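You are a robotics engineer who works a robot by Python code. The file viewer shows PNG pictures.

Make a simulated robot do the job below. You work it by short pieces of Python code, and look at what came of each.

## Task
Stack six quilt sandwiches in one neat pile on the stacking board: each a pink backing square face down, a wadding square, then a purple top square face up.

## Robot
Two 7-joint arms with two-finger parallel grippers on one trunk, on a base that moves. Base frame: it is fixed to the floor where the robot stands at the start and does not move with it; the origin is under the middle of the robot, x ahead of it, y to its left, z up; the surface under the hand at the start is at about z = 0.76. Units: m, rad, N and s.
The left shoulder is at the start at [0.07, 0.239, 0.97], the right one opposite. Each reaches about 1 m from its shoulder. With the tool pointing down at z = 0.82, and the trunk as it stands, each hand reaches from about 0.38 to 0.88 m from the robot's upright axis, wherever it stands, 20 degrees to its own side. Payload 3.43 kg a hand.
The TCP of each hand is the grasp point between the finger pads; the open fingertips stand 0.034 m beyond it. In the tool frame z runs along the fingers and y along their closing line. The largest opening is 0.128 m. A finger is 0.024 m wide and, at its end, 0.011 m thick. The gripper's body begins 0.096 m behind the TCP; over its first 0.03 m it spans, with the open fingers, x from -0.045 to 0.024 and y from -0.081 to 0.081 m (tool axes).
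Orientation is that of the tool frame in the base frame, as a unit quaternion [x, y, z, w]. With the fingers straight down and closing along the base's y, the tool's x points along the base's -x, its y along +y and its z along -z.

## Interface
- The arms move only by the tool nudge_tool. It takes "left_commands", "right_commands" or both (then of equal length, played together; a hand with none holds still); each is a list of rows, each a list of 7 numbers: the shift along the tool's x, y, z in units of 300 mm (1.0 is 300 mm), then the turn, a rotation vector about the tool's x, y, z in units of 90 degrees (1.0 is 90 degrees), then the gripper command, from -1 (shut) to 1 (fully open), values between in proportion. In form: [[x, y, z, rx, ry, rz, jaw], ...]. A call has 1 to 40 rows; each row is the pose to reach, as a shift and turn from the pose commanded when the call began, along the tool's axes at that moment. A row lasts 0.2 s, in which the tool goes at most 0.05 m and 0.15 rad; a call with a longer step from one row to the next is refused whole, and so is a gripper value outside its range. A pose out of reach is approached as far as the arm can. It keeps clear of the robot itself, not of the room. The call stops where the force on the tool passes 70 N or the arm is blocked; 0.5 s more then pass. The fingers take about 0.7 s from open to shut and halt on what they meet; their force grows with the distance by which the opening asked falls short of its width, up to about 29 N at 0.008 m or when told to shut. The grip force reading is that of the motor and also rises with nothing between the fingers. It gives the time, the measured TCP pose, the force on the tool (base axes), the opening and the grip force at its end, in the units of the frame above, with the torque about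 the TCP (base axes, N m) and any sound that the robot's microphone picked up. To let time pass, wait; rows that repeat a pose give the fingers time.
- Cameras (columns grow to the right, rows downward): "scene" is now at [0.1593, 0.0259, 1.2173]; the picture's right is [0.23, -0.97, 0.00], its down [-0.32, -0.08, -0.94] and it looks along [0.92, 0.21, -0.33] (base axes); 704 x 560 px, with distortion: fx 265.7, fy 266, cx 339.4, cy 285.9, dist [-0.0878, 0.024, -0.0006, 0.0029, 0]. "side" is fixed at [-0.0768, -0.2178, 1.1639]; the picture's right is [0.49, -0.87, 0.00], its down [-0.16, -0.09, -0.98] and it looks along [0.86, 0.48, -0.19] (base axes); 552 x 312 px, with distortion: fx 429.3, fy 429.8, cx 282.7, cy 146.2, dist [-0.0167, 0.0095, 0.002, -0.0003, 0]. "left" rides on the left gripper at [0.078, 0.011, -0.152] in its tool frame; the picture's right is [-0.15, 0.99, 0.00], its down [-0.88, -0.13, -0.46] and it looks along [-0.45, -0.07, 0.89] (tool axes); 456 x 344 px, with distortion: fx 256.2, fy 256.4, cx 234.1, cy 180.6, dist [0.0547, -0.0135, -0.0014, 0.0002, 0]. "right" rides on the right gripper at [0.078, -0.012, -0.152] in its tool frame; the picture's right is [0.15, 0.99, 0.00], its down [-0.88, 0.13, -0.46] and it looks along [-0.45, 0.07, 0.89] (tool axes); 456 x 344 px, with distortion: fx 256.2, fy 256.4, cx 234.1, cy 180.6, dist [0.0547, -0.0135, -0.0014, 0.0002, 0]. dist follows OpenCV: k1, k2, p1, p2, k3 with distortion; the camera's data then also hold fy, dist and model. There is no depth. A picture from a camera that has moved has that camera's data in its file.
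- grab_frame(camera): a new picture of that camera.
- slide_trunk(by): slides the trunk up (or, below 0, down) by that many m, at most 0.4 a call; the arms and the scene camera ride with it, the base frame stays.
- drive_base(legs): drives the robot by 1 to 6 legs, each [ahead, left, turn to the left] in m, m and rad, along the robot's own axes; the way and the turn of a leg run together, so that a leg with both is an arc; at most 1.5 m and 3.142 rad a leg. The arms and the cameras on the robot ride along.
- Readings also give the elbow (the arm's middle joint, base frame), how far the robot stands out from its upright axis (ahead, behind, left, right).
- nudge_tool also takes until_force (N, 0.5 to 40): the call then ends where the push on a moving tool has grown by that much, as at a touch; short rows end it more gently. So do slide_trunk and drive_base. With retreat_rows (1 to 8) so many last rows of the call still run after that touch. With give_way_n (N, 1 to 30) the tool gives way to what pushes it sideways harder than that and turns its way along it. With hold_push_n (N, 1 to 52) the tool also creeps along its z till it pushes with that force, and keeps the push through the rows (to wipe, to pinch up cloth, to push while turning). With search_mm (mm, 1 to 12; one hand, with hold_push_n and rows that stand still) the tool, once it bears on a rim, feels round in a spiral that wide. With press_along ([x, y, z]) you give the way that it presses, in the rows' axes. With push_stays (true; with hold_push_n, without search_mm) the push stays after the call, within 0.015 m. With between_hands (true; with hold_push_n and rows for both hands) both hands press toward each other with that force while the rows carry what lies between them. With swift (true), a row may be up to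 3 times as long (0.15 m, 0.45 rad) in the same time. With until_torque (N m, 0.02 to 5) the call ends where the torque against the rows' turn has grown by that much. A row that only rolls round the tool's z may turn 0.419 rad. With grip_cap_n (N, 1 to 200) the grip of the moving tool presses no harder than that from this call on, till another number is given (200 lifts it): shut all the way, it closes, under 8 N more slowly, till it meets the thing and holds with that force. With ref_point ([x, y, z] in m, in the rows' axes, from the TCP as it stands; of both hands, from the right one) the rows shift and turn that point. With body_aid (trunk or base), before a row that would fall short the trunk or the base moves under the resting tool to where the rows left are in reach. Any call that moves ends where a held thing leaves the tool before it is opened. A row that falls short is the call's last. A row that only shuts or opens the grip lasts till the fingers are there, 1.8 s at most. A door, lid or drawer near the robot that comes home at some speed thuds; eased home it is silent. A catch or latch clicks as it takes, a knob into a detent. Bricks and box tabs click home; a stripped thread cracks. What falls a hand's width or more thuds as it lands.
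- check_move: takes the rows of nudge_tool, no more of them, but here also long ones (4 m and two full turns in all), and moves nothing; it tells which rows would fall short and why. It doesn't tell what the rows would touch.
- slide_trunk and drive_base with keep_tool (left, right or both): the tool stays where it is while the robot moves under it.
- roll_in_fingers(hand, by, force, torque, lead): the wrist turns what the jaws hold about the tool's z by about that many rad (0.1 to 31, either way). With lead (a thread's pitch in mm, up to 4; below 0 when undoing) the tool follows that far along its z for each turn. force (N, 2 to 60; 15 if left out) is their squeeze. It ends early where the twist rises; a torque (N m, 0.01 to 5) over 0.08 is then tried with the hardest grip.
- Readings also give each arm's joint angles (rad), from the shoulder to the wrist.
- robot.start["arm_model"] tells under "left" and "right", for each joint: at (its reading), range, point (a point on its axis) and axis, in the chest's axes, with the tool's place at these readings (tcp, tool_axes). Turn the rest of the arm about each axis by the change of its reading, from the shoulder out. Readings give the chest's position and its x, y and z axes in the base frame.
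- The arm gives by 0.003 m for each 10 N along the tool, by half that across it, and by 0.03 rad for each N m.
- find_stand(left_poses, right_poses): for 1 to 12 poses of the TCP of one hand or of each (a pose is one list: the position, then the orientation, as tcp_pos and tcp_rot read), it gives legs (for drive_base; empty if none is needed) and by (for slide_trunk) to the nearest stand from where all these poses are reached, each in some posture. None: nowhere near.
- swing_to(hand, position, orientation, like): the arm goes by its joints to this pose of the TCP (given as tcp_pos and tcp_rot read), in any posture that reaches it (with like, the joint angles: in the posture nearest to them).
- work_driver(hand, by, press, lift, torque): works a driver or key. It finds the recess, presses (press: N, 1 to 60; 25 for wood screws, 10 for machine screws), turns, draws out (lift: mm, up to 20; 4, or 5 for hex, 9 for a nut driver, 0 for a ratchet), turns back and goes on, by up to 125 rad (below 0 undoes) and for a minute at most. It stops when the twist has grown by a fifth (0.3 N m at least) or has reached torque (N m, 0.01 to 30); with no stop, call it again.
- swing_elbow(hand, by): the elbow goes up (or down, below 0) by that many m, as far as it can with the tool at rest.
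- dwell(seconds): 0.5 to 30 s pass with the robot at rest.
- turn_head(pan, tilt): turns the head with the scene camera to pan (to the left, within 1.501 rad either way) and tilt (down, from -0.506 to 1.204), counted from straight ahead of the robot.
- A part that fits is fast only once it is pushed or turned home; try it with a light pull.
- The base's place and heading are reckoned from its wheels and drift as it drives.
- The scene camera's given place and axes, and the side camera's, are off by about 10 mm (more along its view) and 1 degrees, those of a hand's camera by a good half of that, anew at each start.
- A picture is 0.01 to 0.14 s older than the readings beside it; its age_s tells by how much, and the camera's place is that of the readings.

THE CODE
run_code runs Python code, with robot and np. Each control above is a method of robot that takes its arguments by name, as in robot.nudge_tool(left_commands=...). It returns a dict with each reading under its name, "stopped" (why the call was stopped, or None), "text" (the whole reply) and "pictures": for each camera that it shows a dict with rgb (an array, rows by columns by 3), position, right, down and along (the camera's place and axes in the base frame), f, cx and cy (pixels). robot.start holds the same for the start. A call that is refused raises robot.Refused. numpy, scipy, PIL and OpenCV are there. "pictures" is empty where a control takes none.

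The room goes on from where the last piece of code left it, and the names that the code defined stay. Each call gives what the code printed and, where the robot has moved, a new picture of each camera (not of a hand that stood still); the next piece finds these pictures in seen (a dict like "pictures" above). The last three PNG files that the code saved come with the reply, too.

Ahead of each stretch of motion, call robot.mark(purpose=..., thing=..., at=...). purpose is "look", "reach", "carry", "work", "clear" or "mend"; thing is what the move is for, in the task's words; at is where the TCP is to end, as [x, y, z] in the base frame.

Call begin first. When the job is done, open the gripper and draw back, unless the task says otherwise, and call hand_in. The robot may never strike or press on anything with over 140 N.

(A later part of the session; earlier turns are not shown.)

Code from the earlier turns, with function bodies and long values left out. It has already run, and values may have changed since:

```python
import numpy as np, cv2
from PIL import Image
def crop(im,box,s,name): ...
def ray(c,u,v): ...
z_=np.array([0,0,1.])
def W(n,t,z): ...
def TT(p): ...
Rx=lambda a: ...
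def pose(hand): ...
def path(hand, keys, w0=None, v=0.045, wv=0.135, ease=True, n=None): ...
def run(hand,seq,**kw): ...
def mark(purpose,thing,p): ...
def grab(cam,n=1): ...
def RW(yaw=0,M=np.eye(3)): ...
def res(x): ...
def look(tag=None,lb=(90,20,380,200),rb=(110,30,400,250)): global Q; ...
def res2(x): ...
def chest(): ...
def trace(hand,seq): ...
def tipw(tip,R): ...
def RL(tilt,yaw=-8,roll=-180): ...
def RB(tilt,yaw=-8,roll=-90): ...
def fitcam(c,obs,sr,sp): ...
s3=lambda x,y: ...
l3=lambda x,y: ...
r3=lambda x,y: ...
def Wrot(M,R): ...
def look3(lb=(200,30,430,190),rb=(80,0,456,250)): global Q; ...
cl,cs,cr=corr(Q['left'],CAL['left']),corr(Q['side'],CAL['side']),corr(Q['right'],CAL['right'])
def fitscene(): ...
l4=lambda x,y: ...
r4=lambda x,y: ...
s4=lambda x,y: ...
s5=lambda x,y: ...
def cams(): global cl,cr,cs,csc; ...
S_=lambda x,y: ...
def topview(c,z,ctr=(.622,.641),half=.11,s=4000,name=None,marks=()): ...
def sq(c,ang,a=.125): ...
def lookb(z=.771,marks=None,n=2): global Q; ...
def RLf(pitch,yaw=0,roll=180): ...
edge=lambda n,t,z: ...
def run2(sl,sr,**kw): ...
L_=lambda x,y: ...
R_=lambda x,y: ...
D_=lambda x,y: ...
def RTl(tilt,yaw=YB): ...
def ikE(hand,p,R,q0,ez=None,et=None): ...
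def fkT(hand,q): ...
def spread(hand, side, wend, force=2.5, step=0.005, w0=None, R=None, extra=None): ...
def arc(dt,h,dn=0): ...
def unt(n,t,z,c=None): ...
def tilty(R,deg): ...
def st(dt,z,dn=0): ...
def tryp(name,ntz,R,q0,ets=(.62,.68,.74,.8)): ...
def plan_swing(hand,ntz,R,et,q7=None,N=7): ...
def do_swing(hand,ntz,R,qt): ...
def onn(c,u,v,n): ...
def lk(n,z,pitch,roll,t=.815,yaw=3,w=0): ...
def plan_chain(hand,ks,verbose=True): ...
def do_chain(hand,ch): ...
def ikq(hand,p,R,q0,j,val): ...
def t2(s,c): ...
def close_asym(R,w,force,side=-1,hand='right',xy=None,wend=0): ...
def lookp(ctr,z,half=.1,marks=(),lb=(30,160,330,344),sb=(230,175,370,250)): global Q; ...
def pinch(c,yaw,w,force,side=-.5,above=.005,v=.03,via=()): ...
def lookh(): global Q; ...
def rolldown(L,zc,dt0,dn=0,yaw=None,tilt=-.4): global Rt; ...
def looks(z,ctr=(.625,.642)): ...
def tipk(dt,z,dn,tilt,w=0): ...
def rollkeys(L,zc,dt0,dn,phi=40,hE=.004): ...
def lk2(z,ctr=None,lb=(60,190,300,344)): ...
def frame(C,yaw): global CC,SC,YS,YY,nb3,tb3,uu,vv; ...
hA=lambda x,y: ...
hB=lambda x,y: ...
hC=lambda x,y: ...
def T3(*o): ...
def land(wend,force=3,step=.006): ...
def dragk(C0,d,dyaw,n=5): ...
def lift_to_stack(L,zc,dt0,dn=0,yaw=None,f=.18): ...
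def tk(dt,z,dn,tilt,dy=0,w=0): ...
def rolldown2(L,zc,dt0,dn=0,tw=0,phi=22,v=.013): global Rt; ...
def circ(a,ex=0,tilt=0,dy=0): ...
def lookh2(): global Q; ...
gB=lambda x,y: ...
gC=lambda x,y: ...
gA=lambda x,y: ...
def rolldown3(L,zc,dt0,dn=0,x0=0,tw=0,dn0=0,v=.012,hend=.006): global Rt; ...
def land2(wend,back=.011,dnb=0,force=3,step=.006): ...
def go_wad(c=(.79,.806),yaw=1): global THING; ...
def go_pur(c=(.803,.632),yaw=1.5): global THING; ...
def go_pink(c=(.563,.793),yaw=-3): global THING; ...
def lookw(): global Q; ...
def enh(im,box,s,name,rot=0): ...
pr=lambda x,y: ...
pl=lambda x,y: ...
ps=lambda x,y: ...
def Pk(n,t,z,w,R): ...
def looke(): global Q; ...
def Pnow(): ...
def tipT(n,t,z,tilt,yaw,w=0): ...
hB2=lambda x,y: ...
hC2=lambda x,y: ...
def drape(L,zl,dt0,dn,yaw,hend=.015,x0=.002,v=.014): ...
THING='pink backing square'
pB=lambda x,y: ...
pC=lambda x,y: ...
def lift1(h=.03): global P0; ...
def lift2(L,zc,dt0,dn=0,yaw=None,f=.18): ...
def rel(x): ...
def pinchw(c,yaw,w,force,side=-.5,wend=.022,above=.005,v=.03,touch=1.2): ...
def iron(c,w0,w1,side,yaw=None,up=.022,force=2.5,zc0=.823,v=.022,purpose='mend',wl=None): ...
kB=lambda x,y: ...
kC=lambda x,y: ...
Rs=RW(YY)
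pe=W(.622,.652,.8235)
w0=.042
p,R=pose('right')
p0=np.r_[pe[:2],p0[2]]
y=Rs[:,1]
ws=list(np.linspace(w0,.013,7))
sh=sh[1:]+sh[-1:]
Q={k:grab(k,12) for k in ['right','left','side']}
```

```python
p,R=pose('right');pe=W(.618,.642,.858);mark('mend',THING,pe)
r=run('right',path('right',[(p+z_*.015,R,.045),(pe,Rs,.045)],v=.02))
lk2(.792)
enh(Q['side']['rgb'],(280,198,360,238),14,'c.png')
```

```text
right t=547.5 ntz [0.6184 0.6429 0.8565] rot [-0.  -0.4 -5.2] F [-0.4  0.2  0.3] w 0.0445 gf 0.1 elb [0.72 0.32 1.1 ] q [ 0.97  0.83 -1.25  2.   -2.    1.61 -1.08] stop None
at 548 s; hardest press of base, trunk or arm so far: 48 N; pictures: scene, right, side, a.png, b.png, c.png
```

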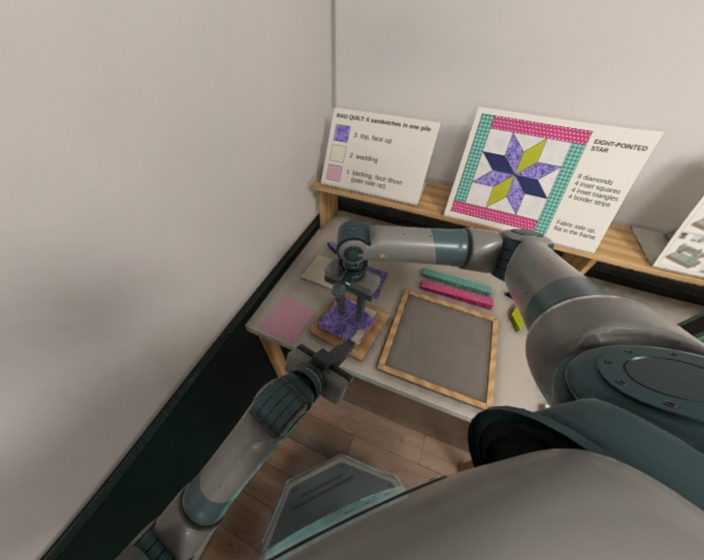

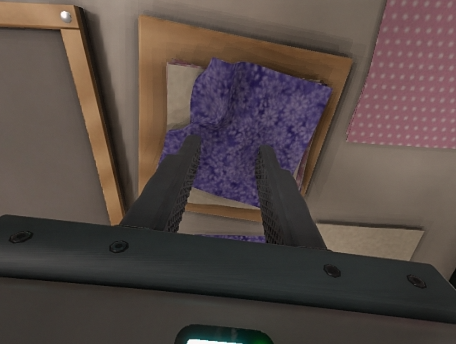

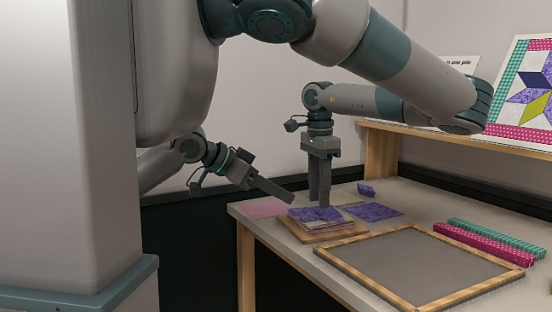

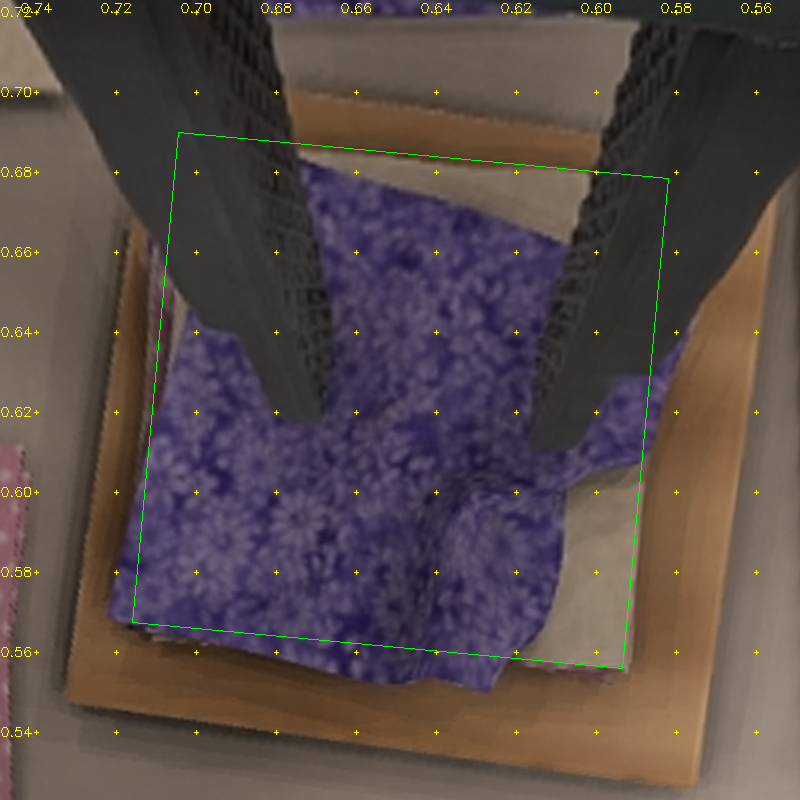

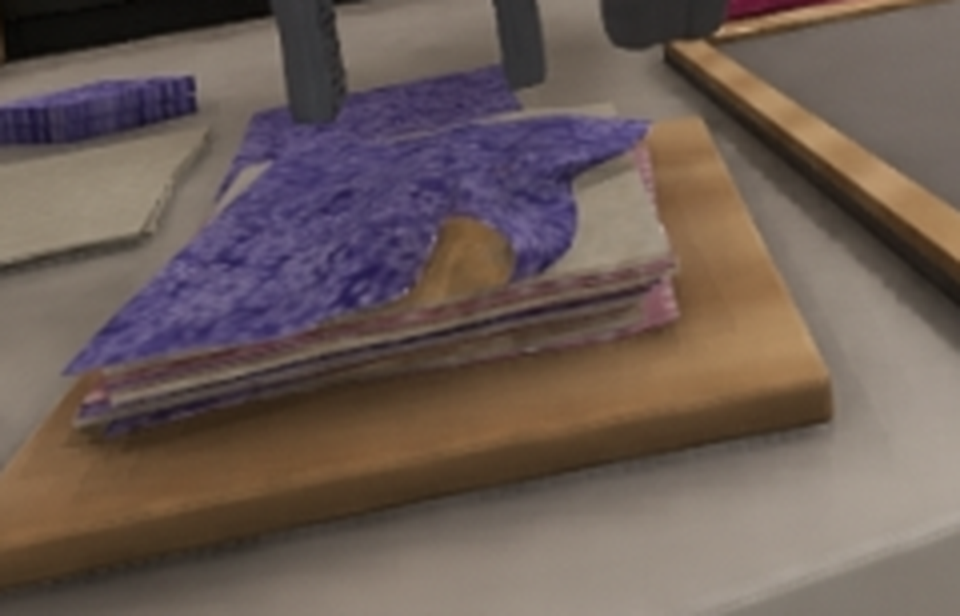

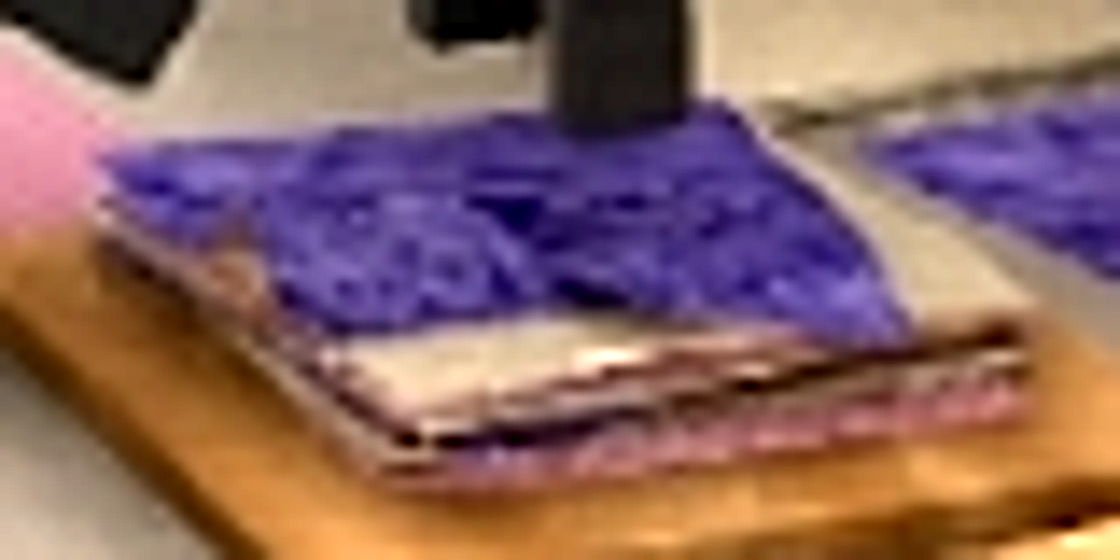

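```python
mark('mend',THING,W(.6186,.6694,.8245))
r=pinch((.6186,.6694,.8245),-15,.042,2.6,side=.5)
lk2(.792)
enh(Q['side']['rgb'],(280,198,360,238),14,'c.png')
```

```text
right t=548.7 ntz [0.6188 0.6706 0.8294] rot [ -0.2  -0.2 -15.3] F [ 0.3 -0.8  0.1] w 0.0415 gf 0.2 elb [0.71 0.35 1.08] q [ 0.94  0.76 -1.25  1.9  -2.04  1.59 -0.94] stop None
right t=549.9 ntz [0.6198 0.6695 0.8247] rot [  0.   0. -15.] F [-0.3  0.4  1.9] w 0.0418 gf 0.1 elb [0.71 0.34 1.07] q [ 0.93  0.77 -1.25  1.9  -2.04  1.58 -0.95] stop stopped in row 1 (right hand): the force on the tool changed by as much as was asked; the commanded pose now lies on the row's line, as far along as the tool got
right t=552.0 ntz [0.6149 0.6607 0.8242] rot [  0.2   0.3 -15.1] F [0.1 1.4 2. ] w 0.002 gf 28.8 elb [0.71 0.33 1.08] q [ 0.92  0.78 -1.25  1.93 -2.05  1.57 -0.94] stop None
at 552 s; hardest press of base, trunk or arm so far: 48 N; pictures: scene, right, side, a.png, b.png, c.png
```

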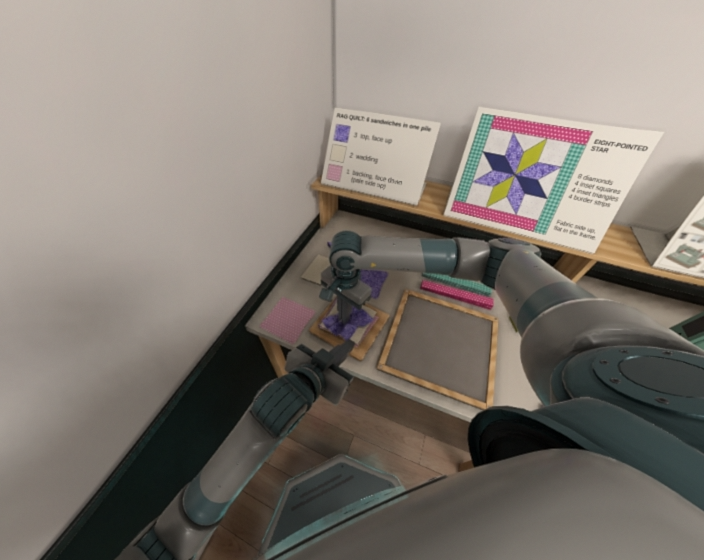

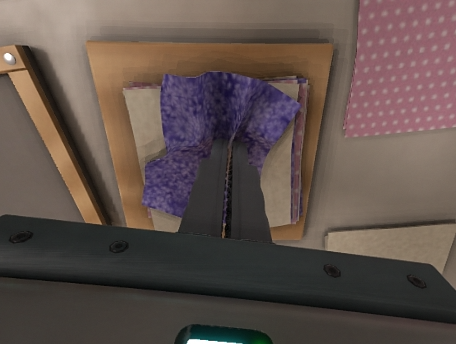

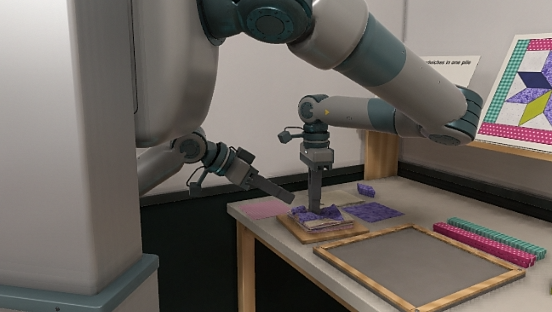

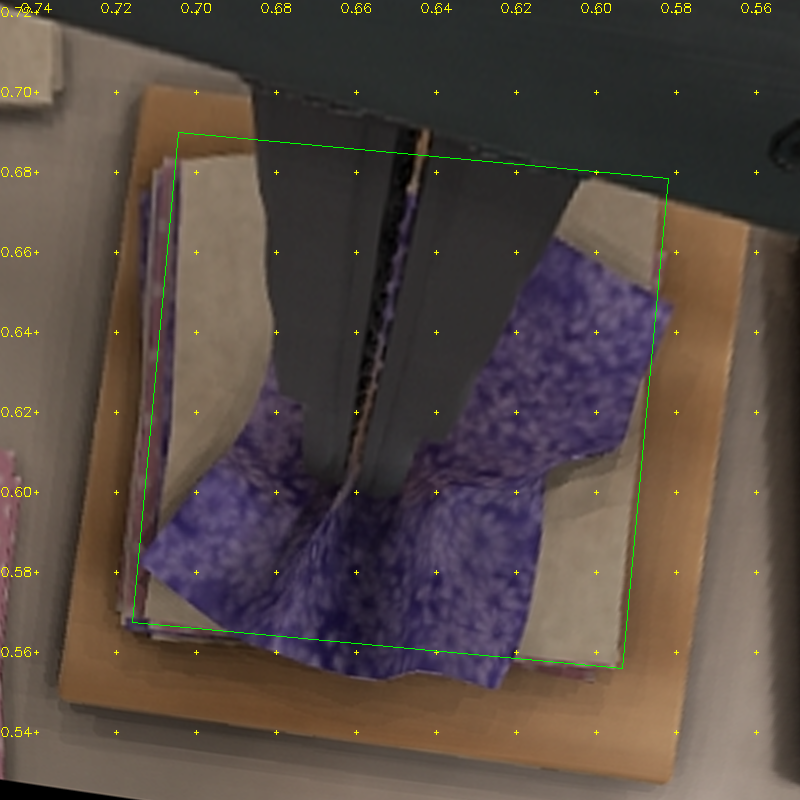

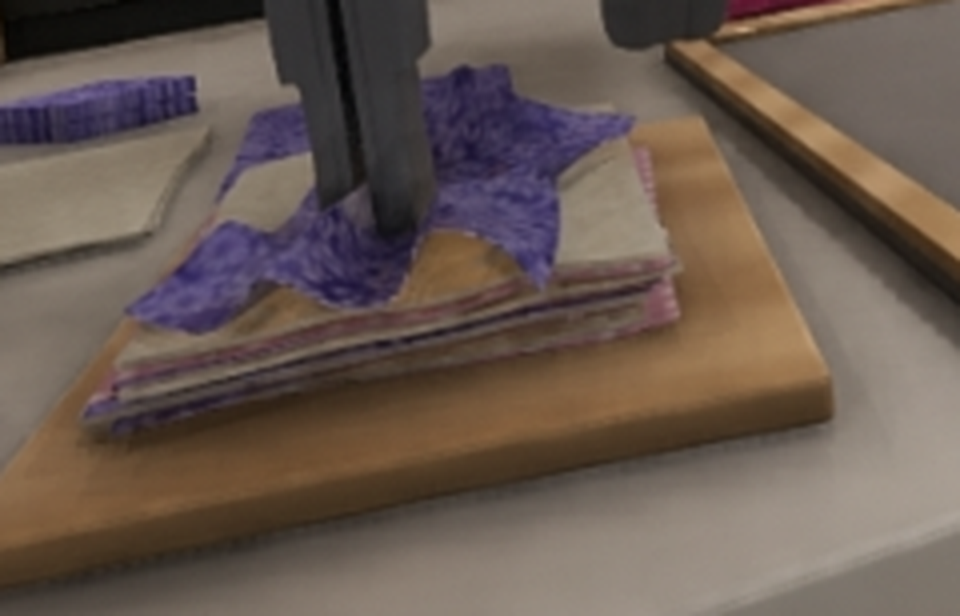

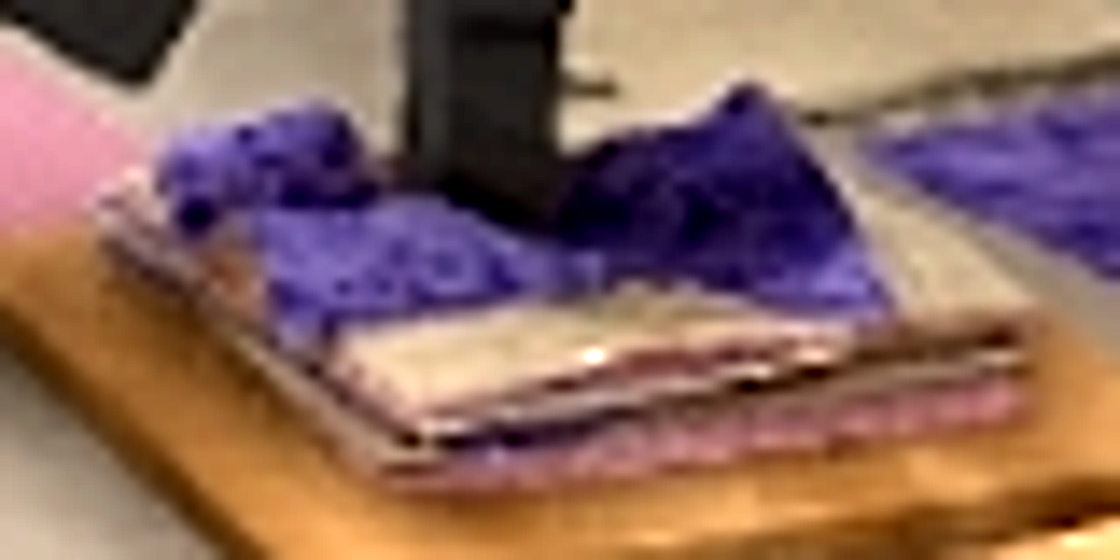

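```python
p,R=pose('right');mark('mend',THING,st(-.054,.915,0))
r=run('right',path('right',[(p+z_*.016-R[:,1]*.002,R,0),(st(-.002,.862,-.005),RW(-13),0),(st(-.020,.885,-.003),RW(-9),0)],w0=0,v=.016,wv=.05))
lookh()
```

```text
right t=553.9 ntz [0.6183 0.6283 0.8826] rot [-0.3 -0.2 -8.9] F [ 0.1 -0.8 -0.4] w 0.002 gf 28.7 elb [0.73 0.31 1.11] q [ 0.98  0.87 -1.22  2.07 -1.95  1.65 -1.  ] stop None
at 554 s; hardest press of base, trunk or arm so far: 48 N; pictures: scene, right, side, a.png, b.png, c.png
```

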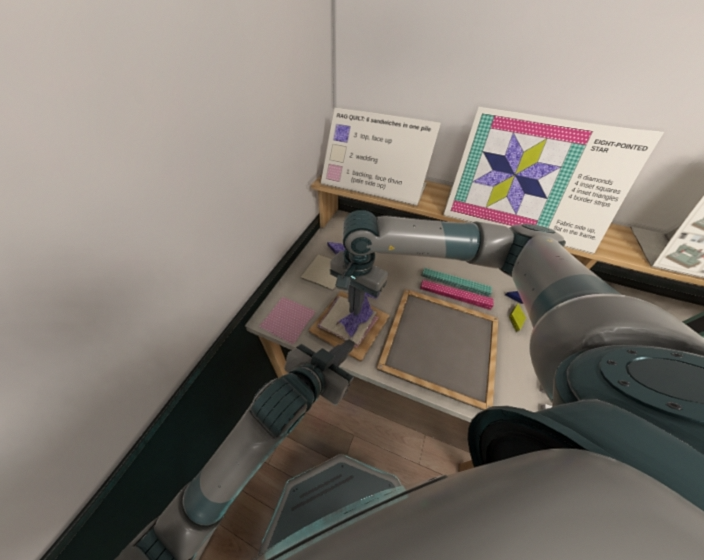

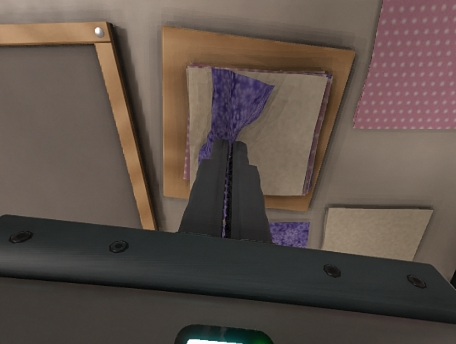

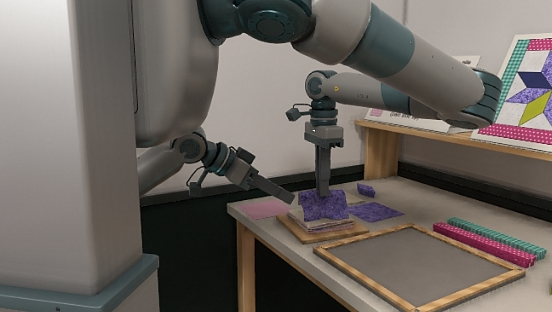

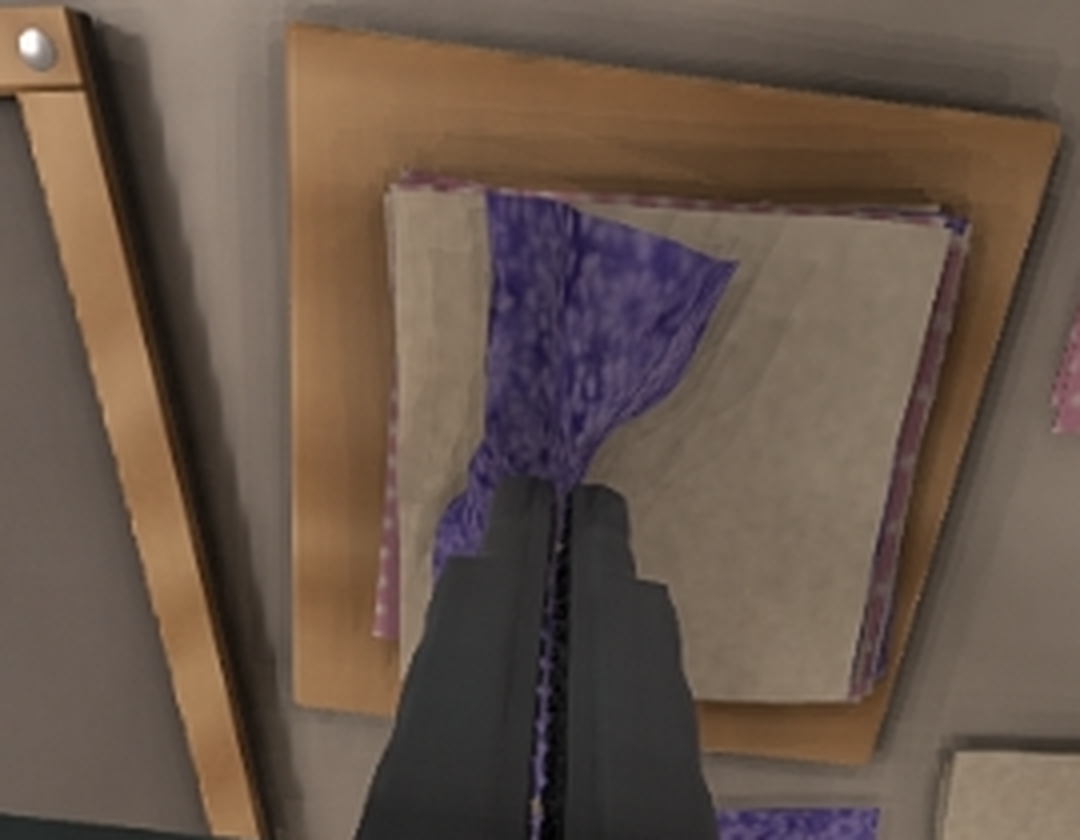

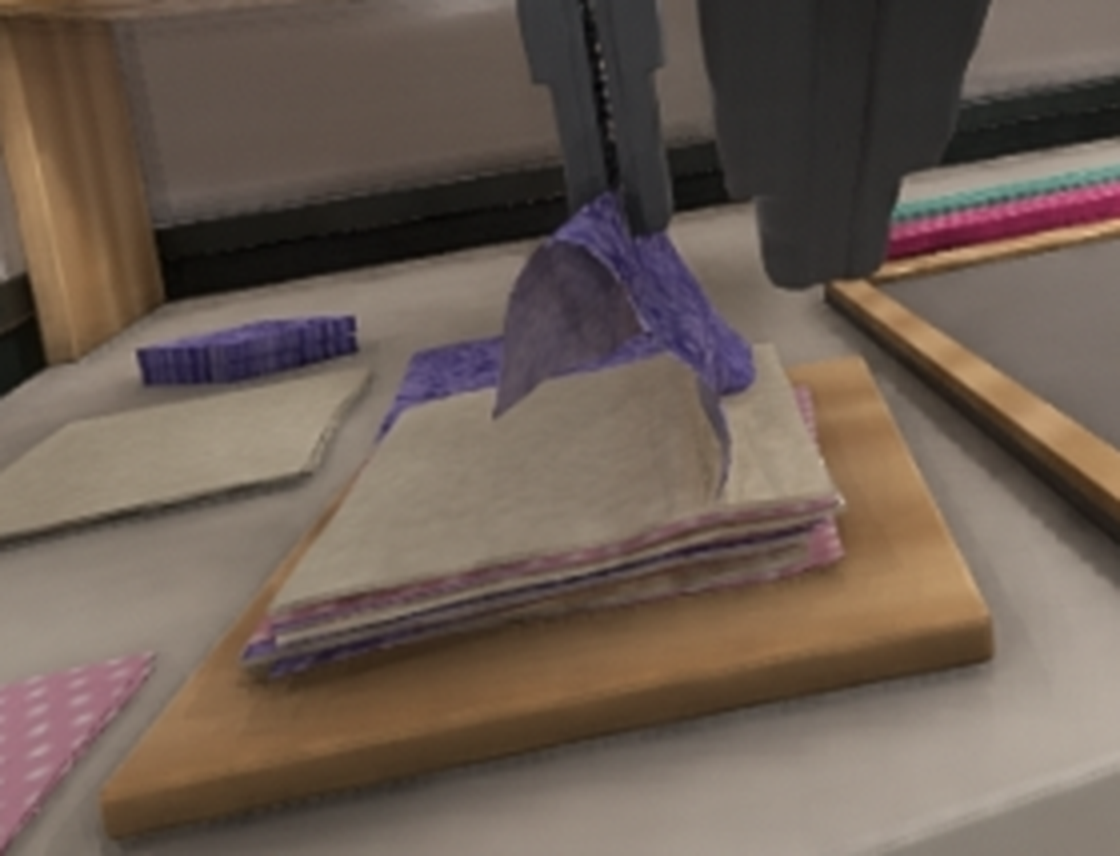

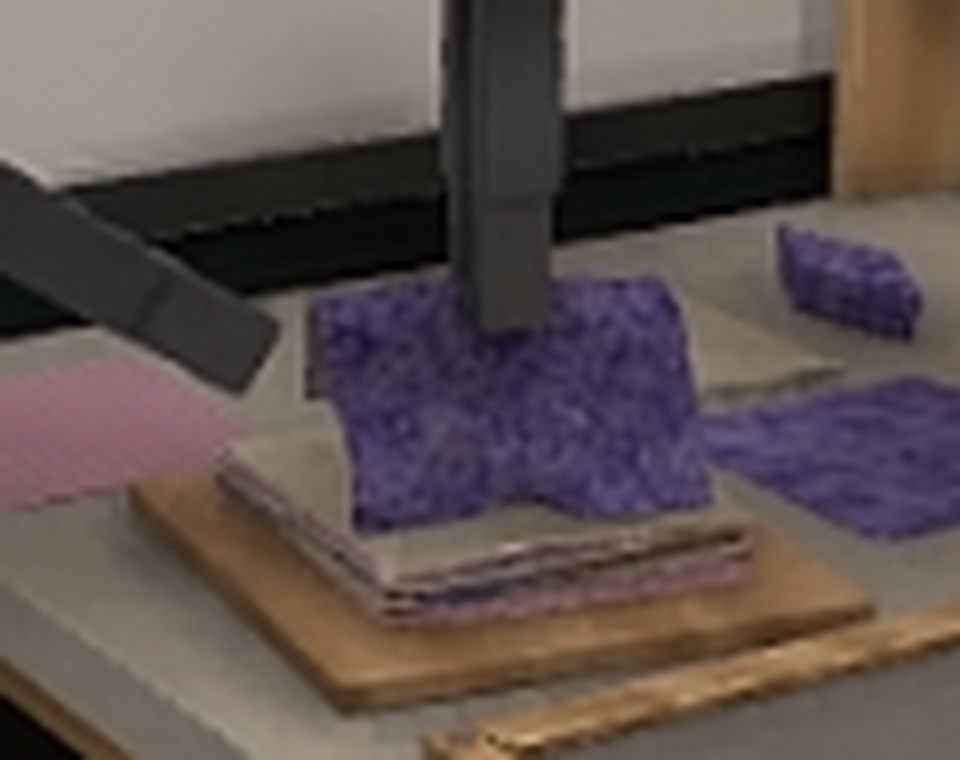

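```python
r=run('right',path('right',[(st(-.036,.903,-.001),RW(-7),0),(st(-.052,.914,0),RW(YY),0)],w0=0,v=.016,wv=.05))
Q={k:grab(k,4) for k in ['right','left','side']};cams()
crop(Q['right']['rgb'],(90,20,360,230),4,'a.png')
Image.fromarray(Q['left']['rgb']).rotate(180).crop((20,130,300,344)).resize((1120,856),Image.LANCZOS).save('b.png');enh(Q['side']['rgb'],(290,170,365,235),14,'c.png')
```

```text
right t=555.3 ntz [0.6187 0.5988 0.9147] rot [-0.1 -0.  -5.3] F [-0.3 -0.2  0.1] w 0.002 gf 29.2 elb [0.73 0.28 1.13] q [ 1.01  0.96 -1.19  2.16 -1.88  1.67 -1.04] stop None
at 556 s; hardest press of base, trunk or arm so far: 48 N; pictures: scene, right, side, a.png, b.png, c.png
```

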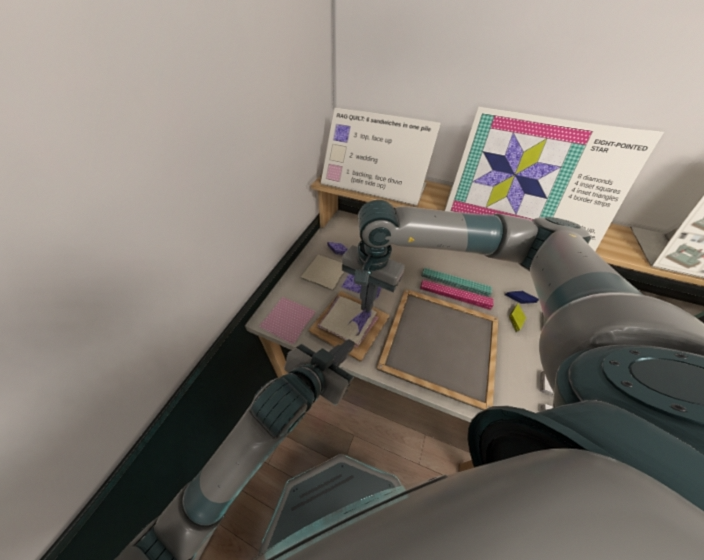

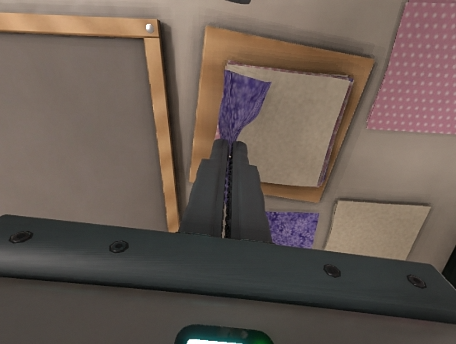

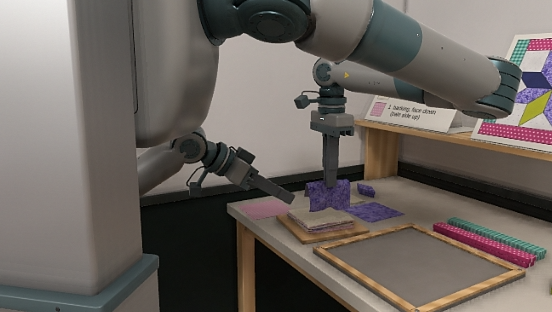

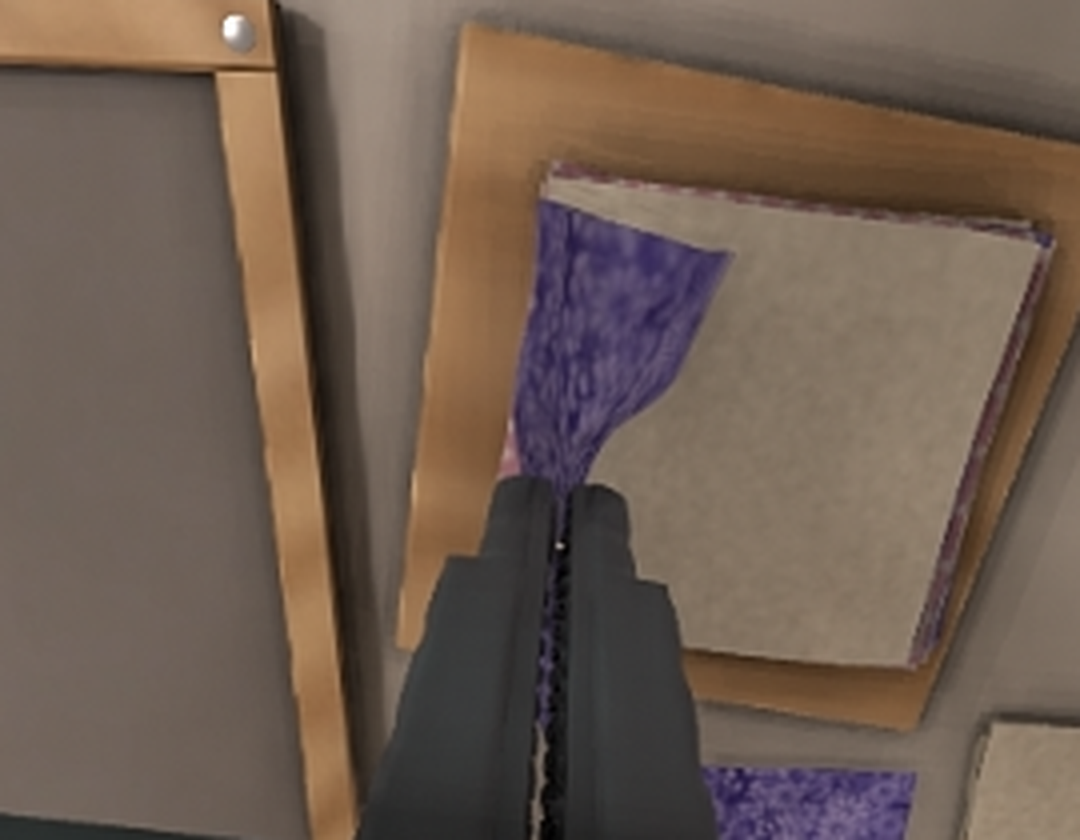

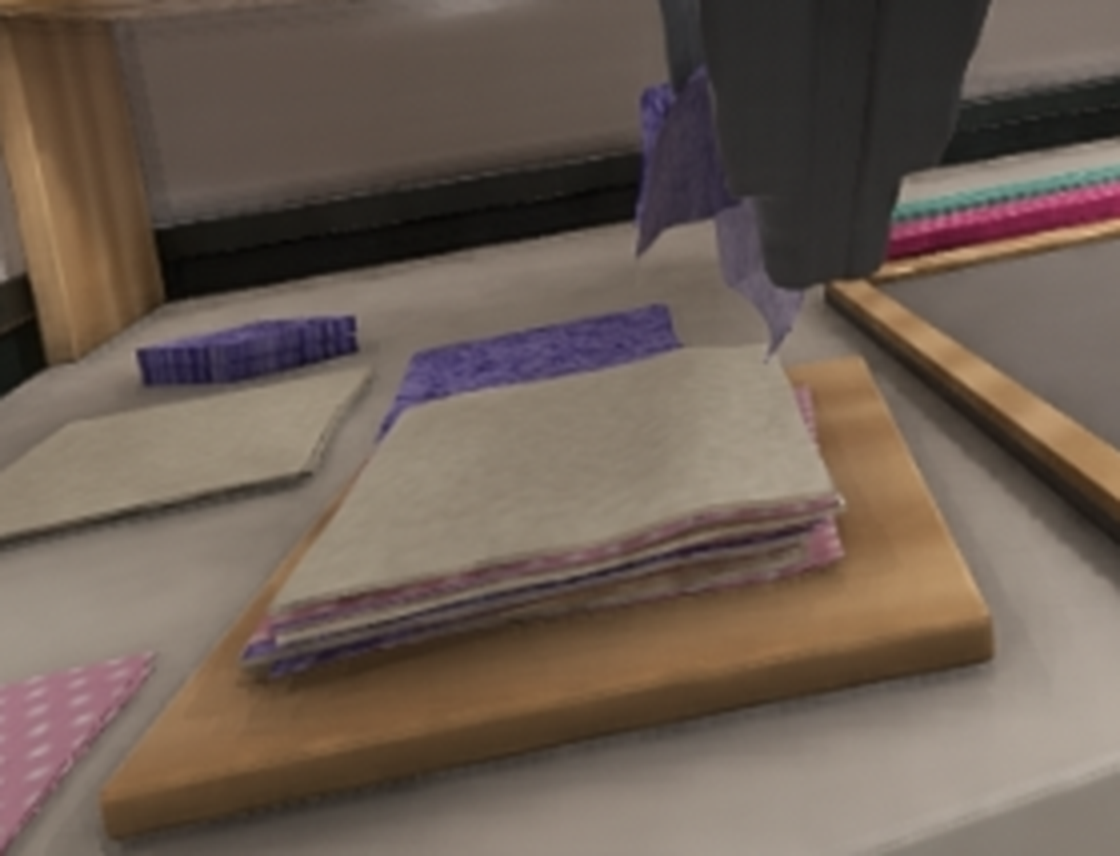

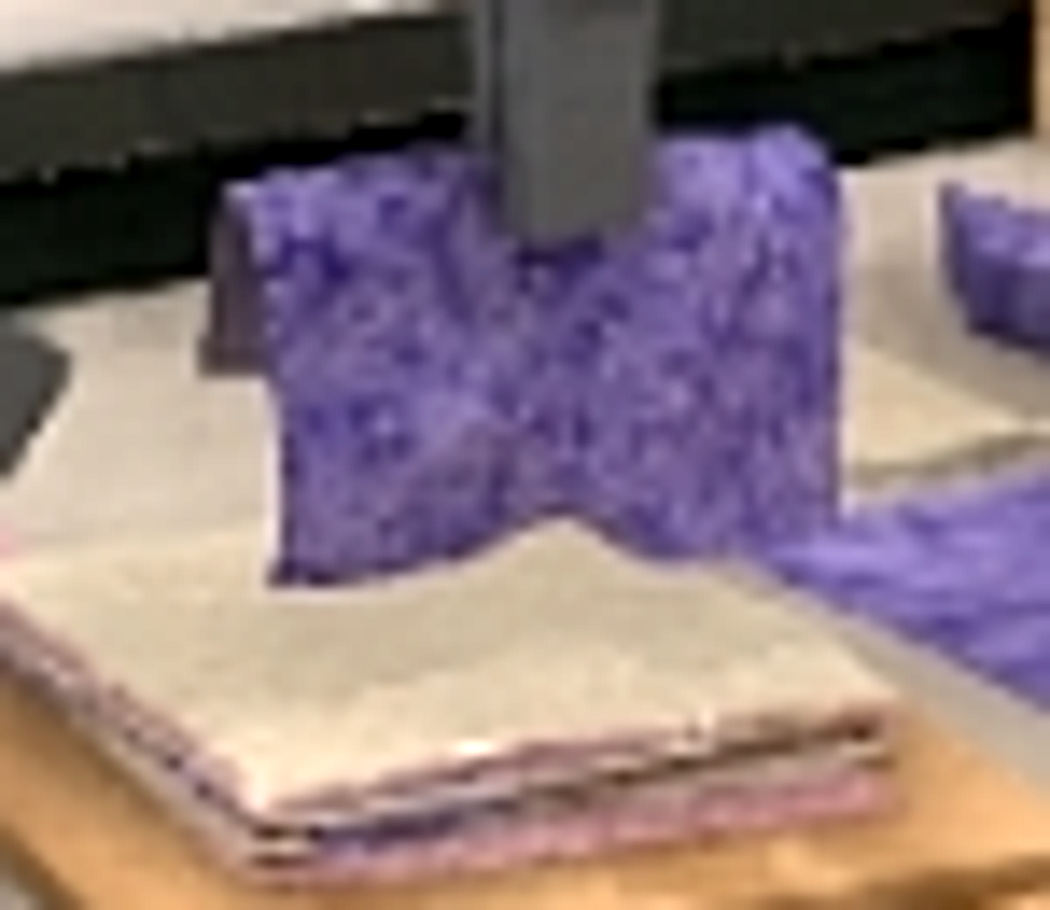

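```python
Q={k:grab(k,12) for k in ['right','left','side','scene']};cams()
print('left cam',TT(cl['position']))
sC=lambda x,y:(cs,290+x/14-.5,170+y/14-.5)
print('near bottom',rel(T3(hB(767,362),sC(272,585))));print('near flap',rel(T3(hA(733,252),hB(637,258),sC(200,372))))
def ondt(o,dt):
    c,u,v=o;d=TT(ray(c,u,v));p=TT(c['position']);s=(dt-(p-CC)@vv)/(d@vv);return p+d*s
for xy in [(272,585),(380,585),(470,555),(560,515),(650,560),(740,560),(840,535),(835,170),(250,185)]: print(xy,rel(ondt(sC(*xy),-.057)))
enh(Q['side']['rgb'],(302,176,356,218),20,'c.png');enh(Q['left']['rgb'],(170,135,240,230),11,'b.png',180);enh(Q['scene']['rgb'],(340,295,390,345),20,'a.png')
```

```text
left cam [0.328  0.63   0.8961]
[0.5628 0.6001 0.822 ] [0.0006, 0.0006]
near bottom (np.float64(-0.0554), np.float64(-0.0542), np.float64(0.822))
[0.5667 0.628  0.8515] [0.0019, 0.0024, 0.0008]
near flap (np.float64(-0.0541), np.float64(-0.0261), np.float64(0.8515))
(272, 585) (np.float64(-0.0567), np.float64(-0.057), np.float64(0.8237))
(380, 585) (np.float64(-0.0361), np.float64(-0.057), np.float64(0.8204))
(470, 555) (np.float64(-0.0187), np.float64(-0.057), np.float64(0.823))
(560, 515) (np.float64(-0.0011), np.float64(-0.057), np.float64(0.8274))
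(650, 560) (np.float64(0.0168), np.float64(-0.057), np.float64(0.8164))
(740, 560) (np.float64(0.0349), np.float64(-0.057), np.float64(0.8135))
(840, 535) (np.float64(0.0554), np.float64(-0.057), np.float64(0.8149))
(835, 170) (np.float64(0.0537), np.float64(-0.057), np.float64(0.8818))
(250, 185) (np.float64(-0.06), np.float64(-0.057), np.float64(0.8941))
at 556 s; hardest press of base, trunk or arm so far: 48 N; pictures: c.png, b.png, a.png
```

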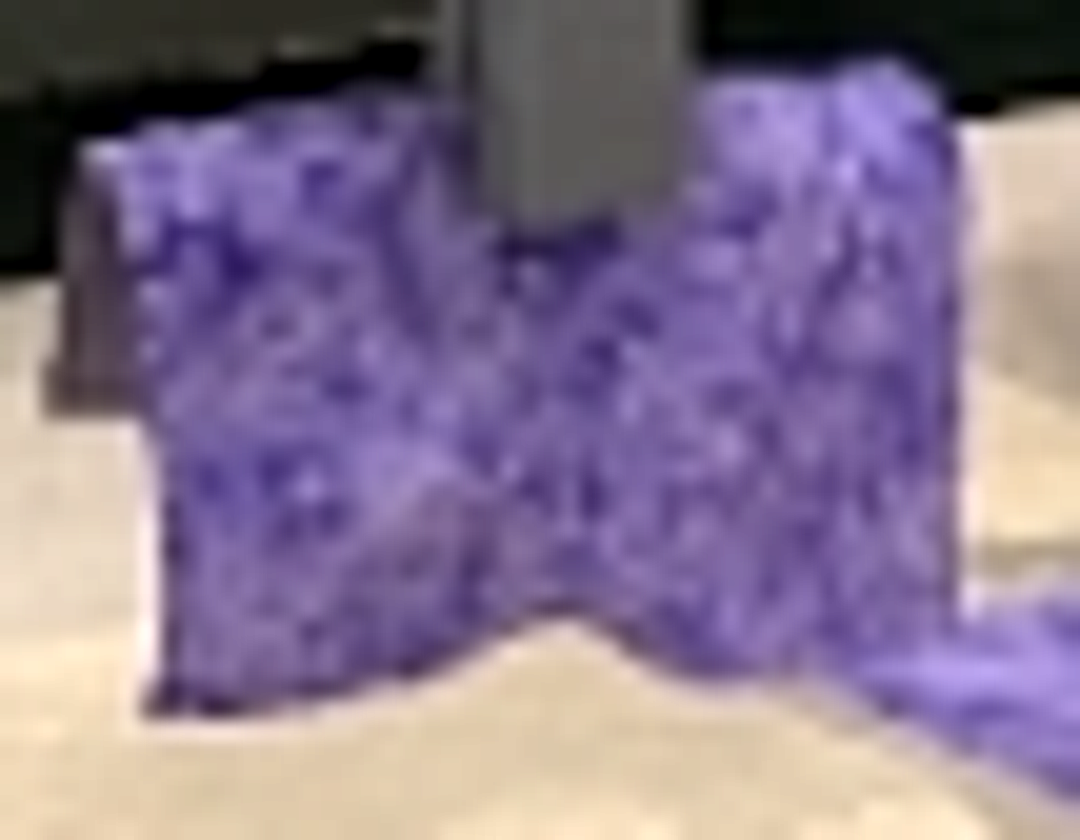

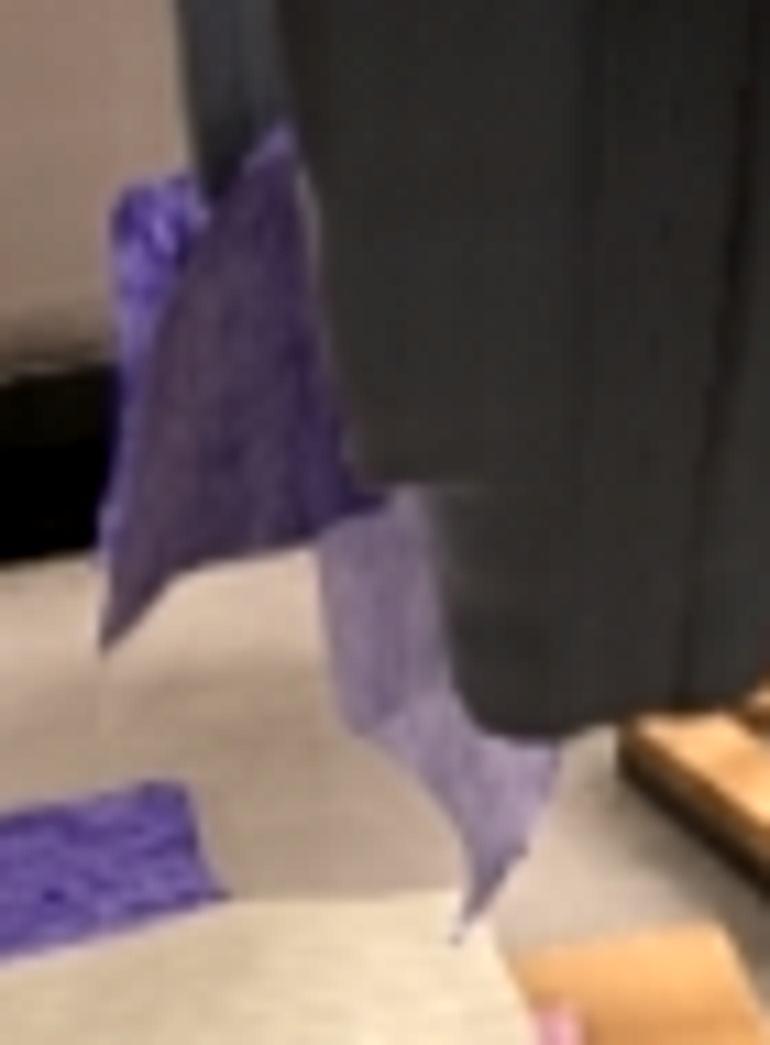

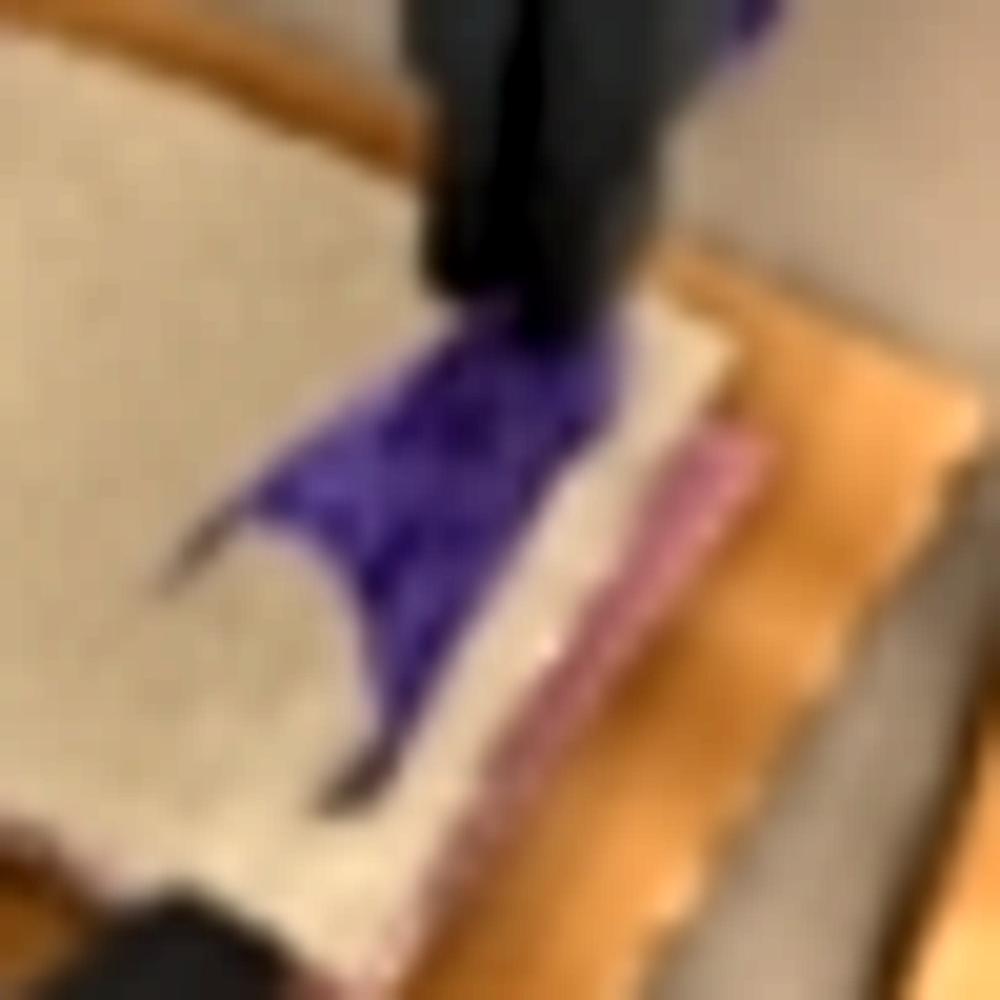

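```python
zt=.791;e=-.0615
kk=[(-.010,.074),(-.0125,.056),(-.011,.046),(.002,.043),(.017,.037),(.028,.028)]
mark('mend',THING,st(e+.028,zt+.028+.034,0))
r=run('right',path('right',[tk(e+x,zt+h,0,0) for x,h in kk],w0=0,v=.014,wv=.07))
lk2(.792,lb=(60,170,300,344))
enh(Q['side']['rgb'],(290,180,365,240),14,'c.png')
```

```text
right t=558.0 ntz [0.6183 0.614  0.8536] rot [ 0.4 -0.1 -5.3] F [-0.3  0.4 -0.2] w 0.002 gf 29.0 elb [0.72 0.29 1.1 ] q [ 0.92  0.9  -1.23  2.07 -2.    1.58 -1.08] stop None
at 558 s; hardest press of base, trunk or arm so far: 48 N; pictures: scene, right, side, a.png, b.png, c.png
```

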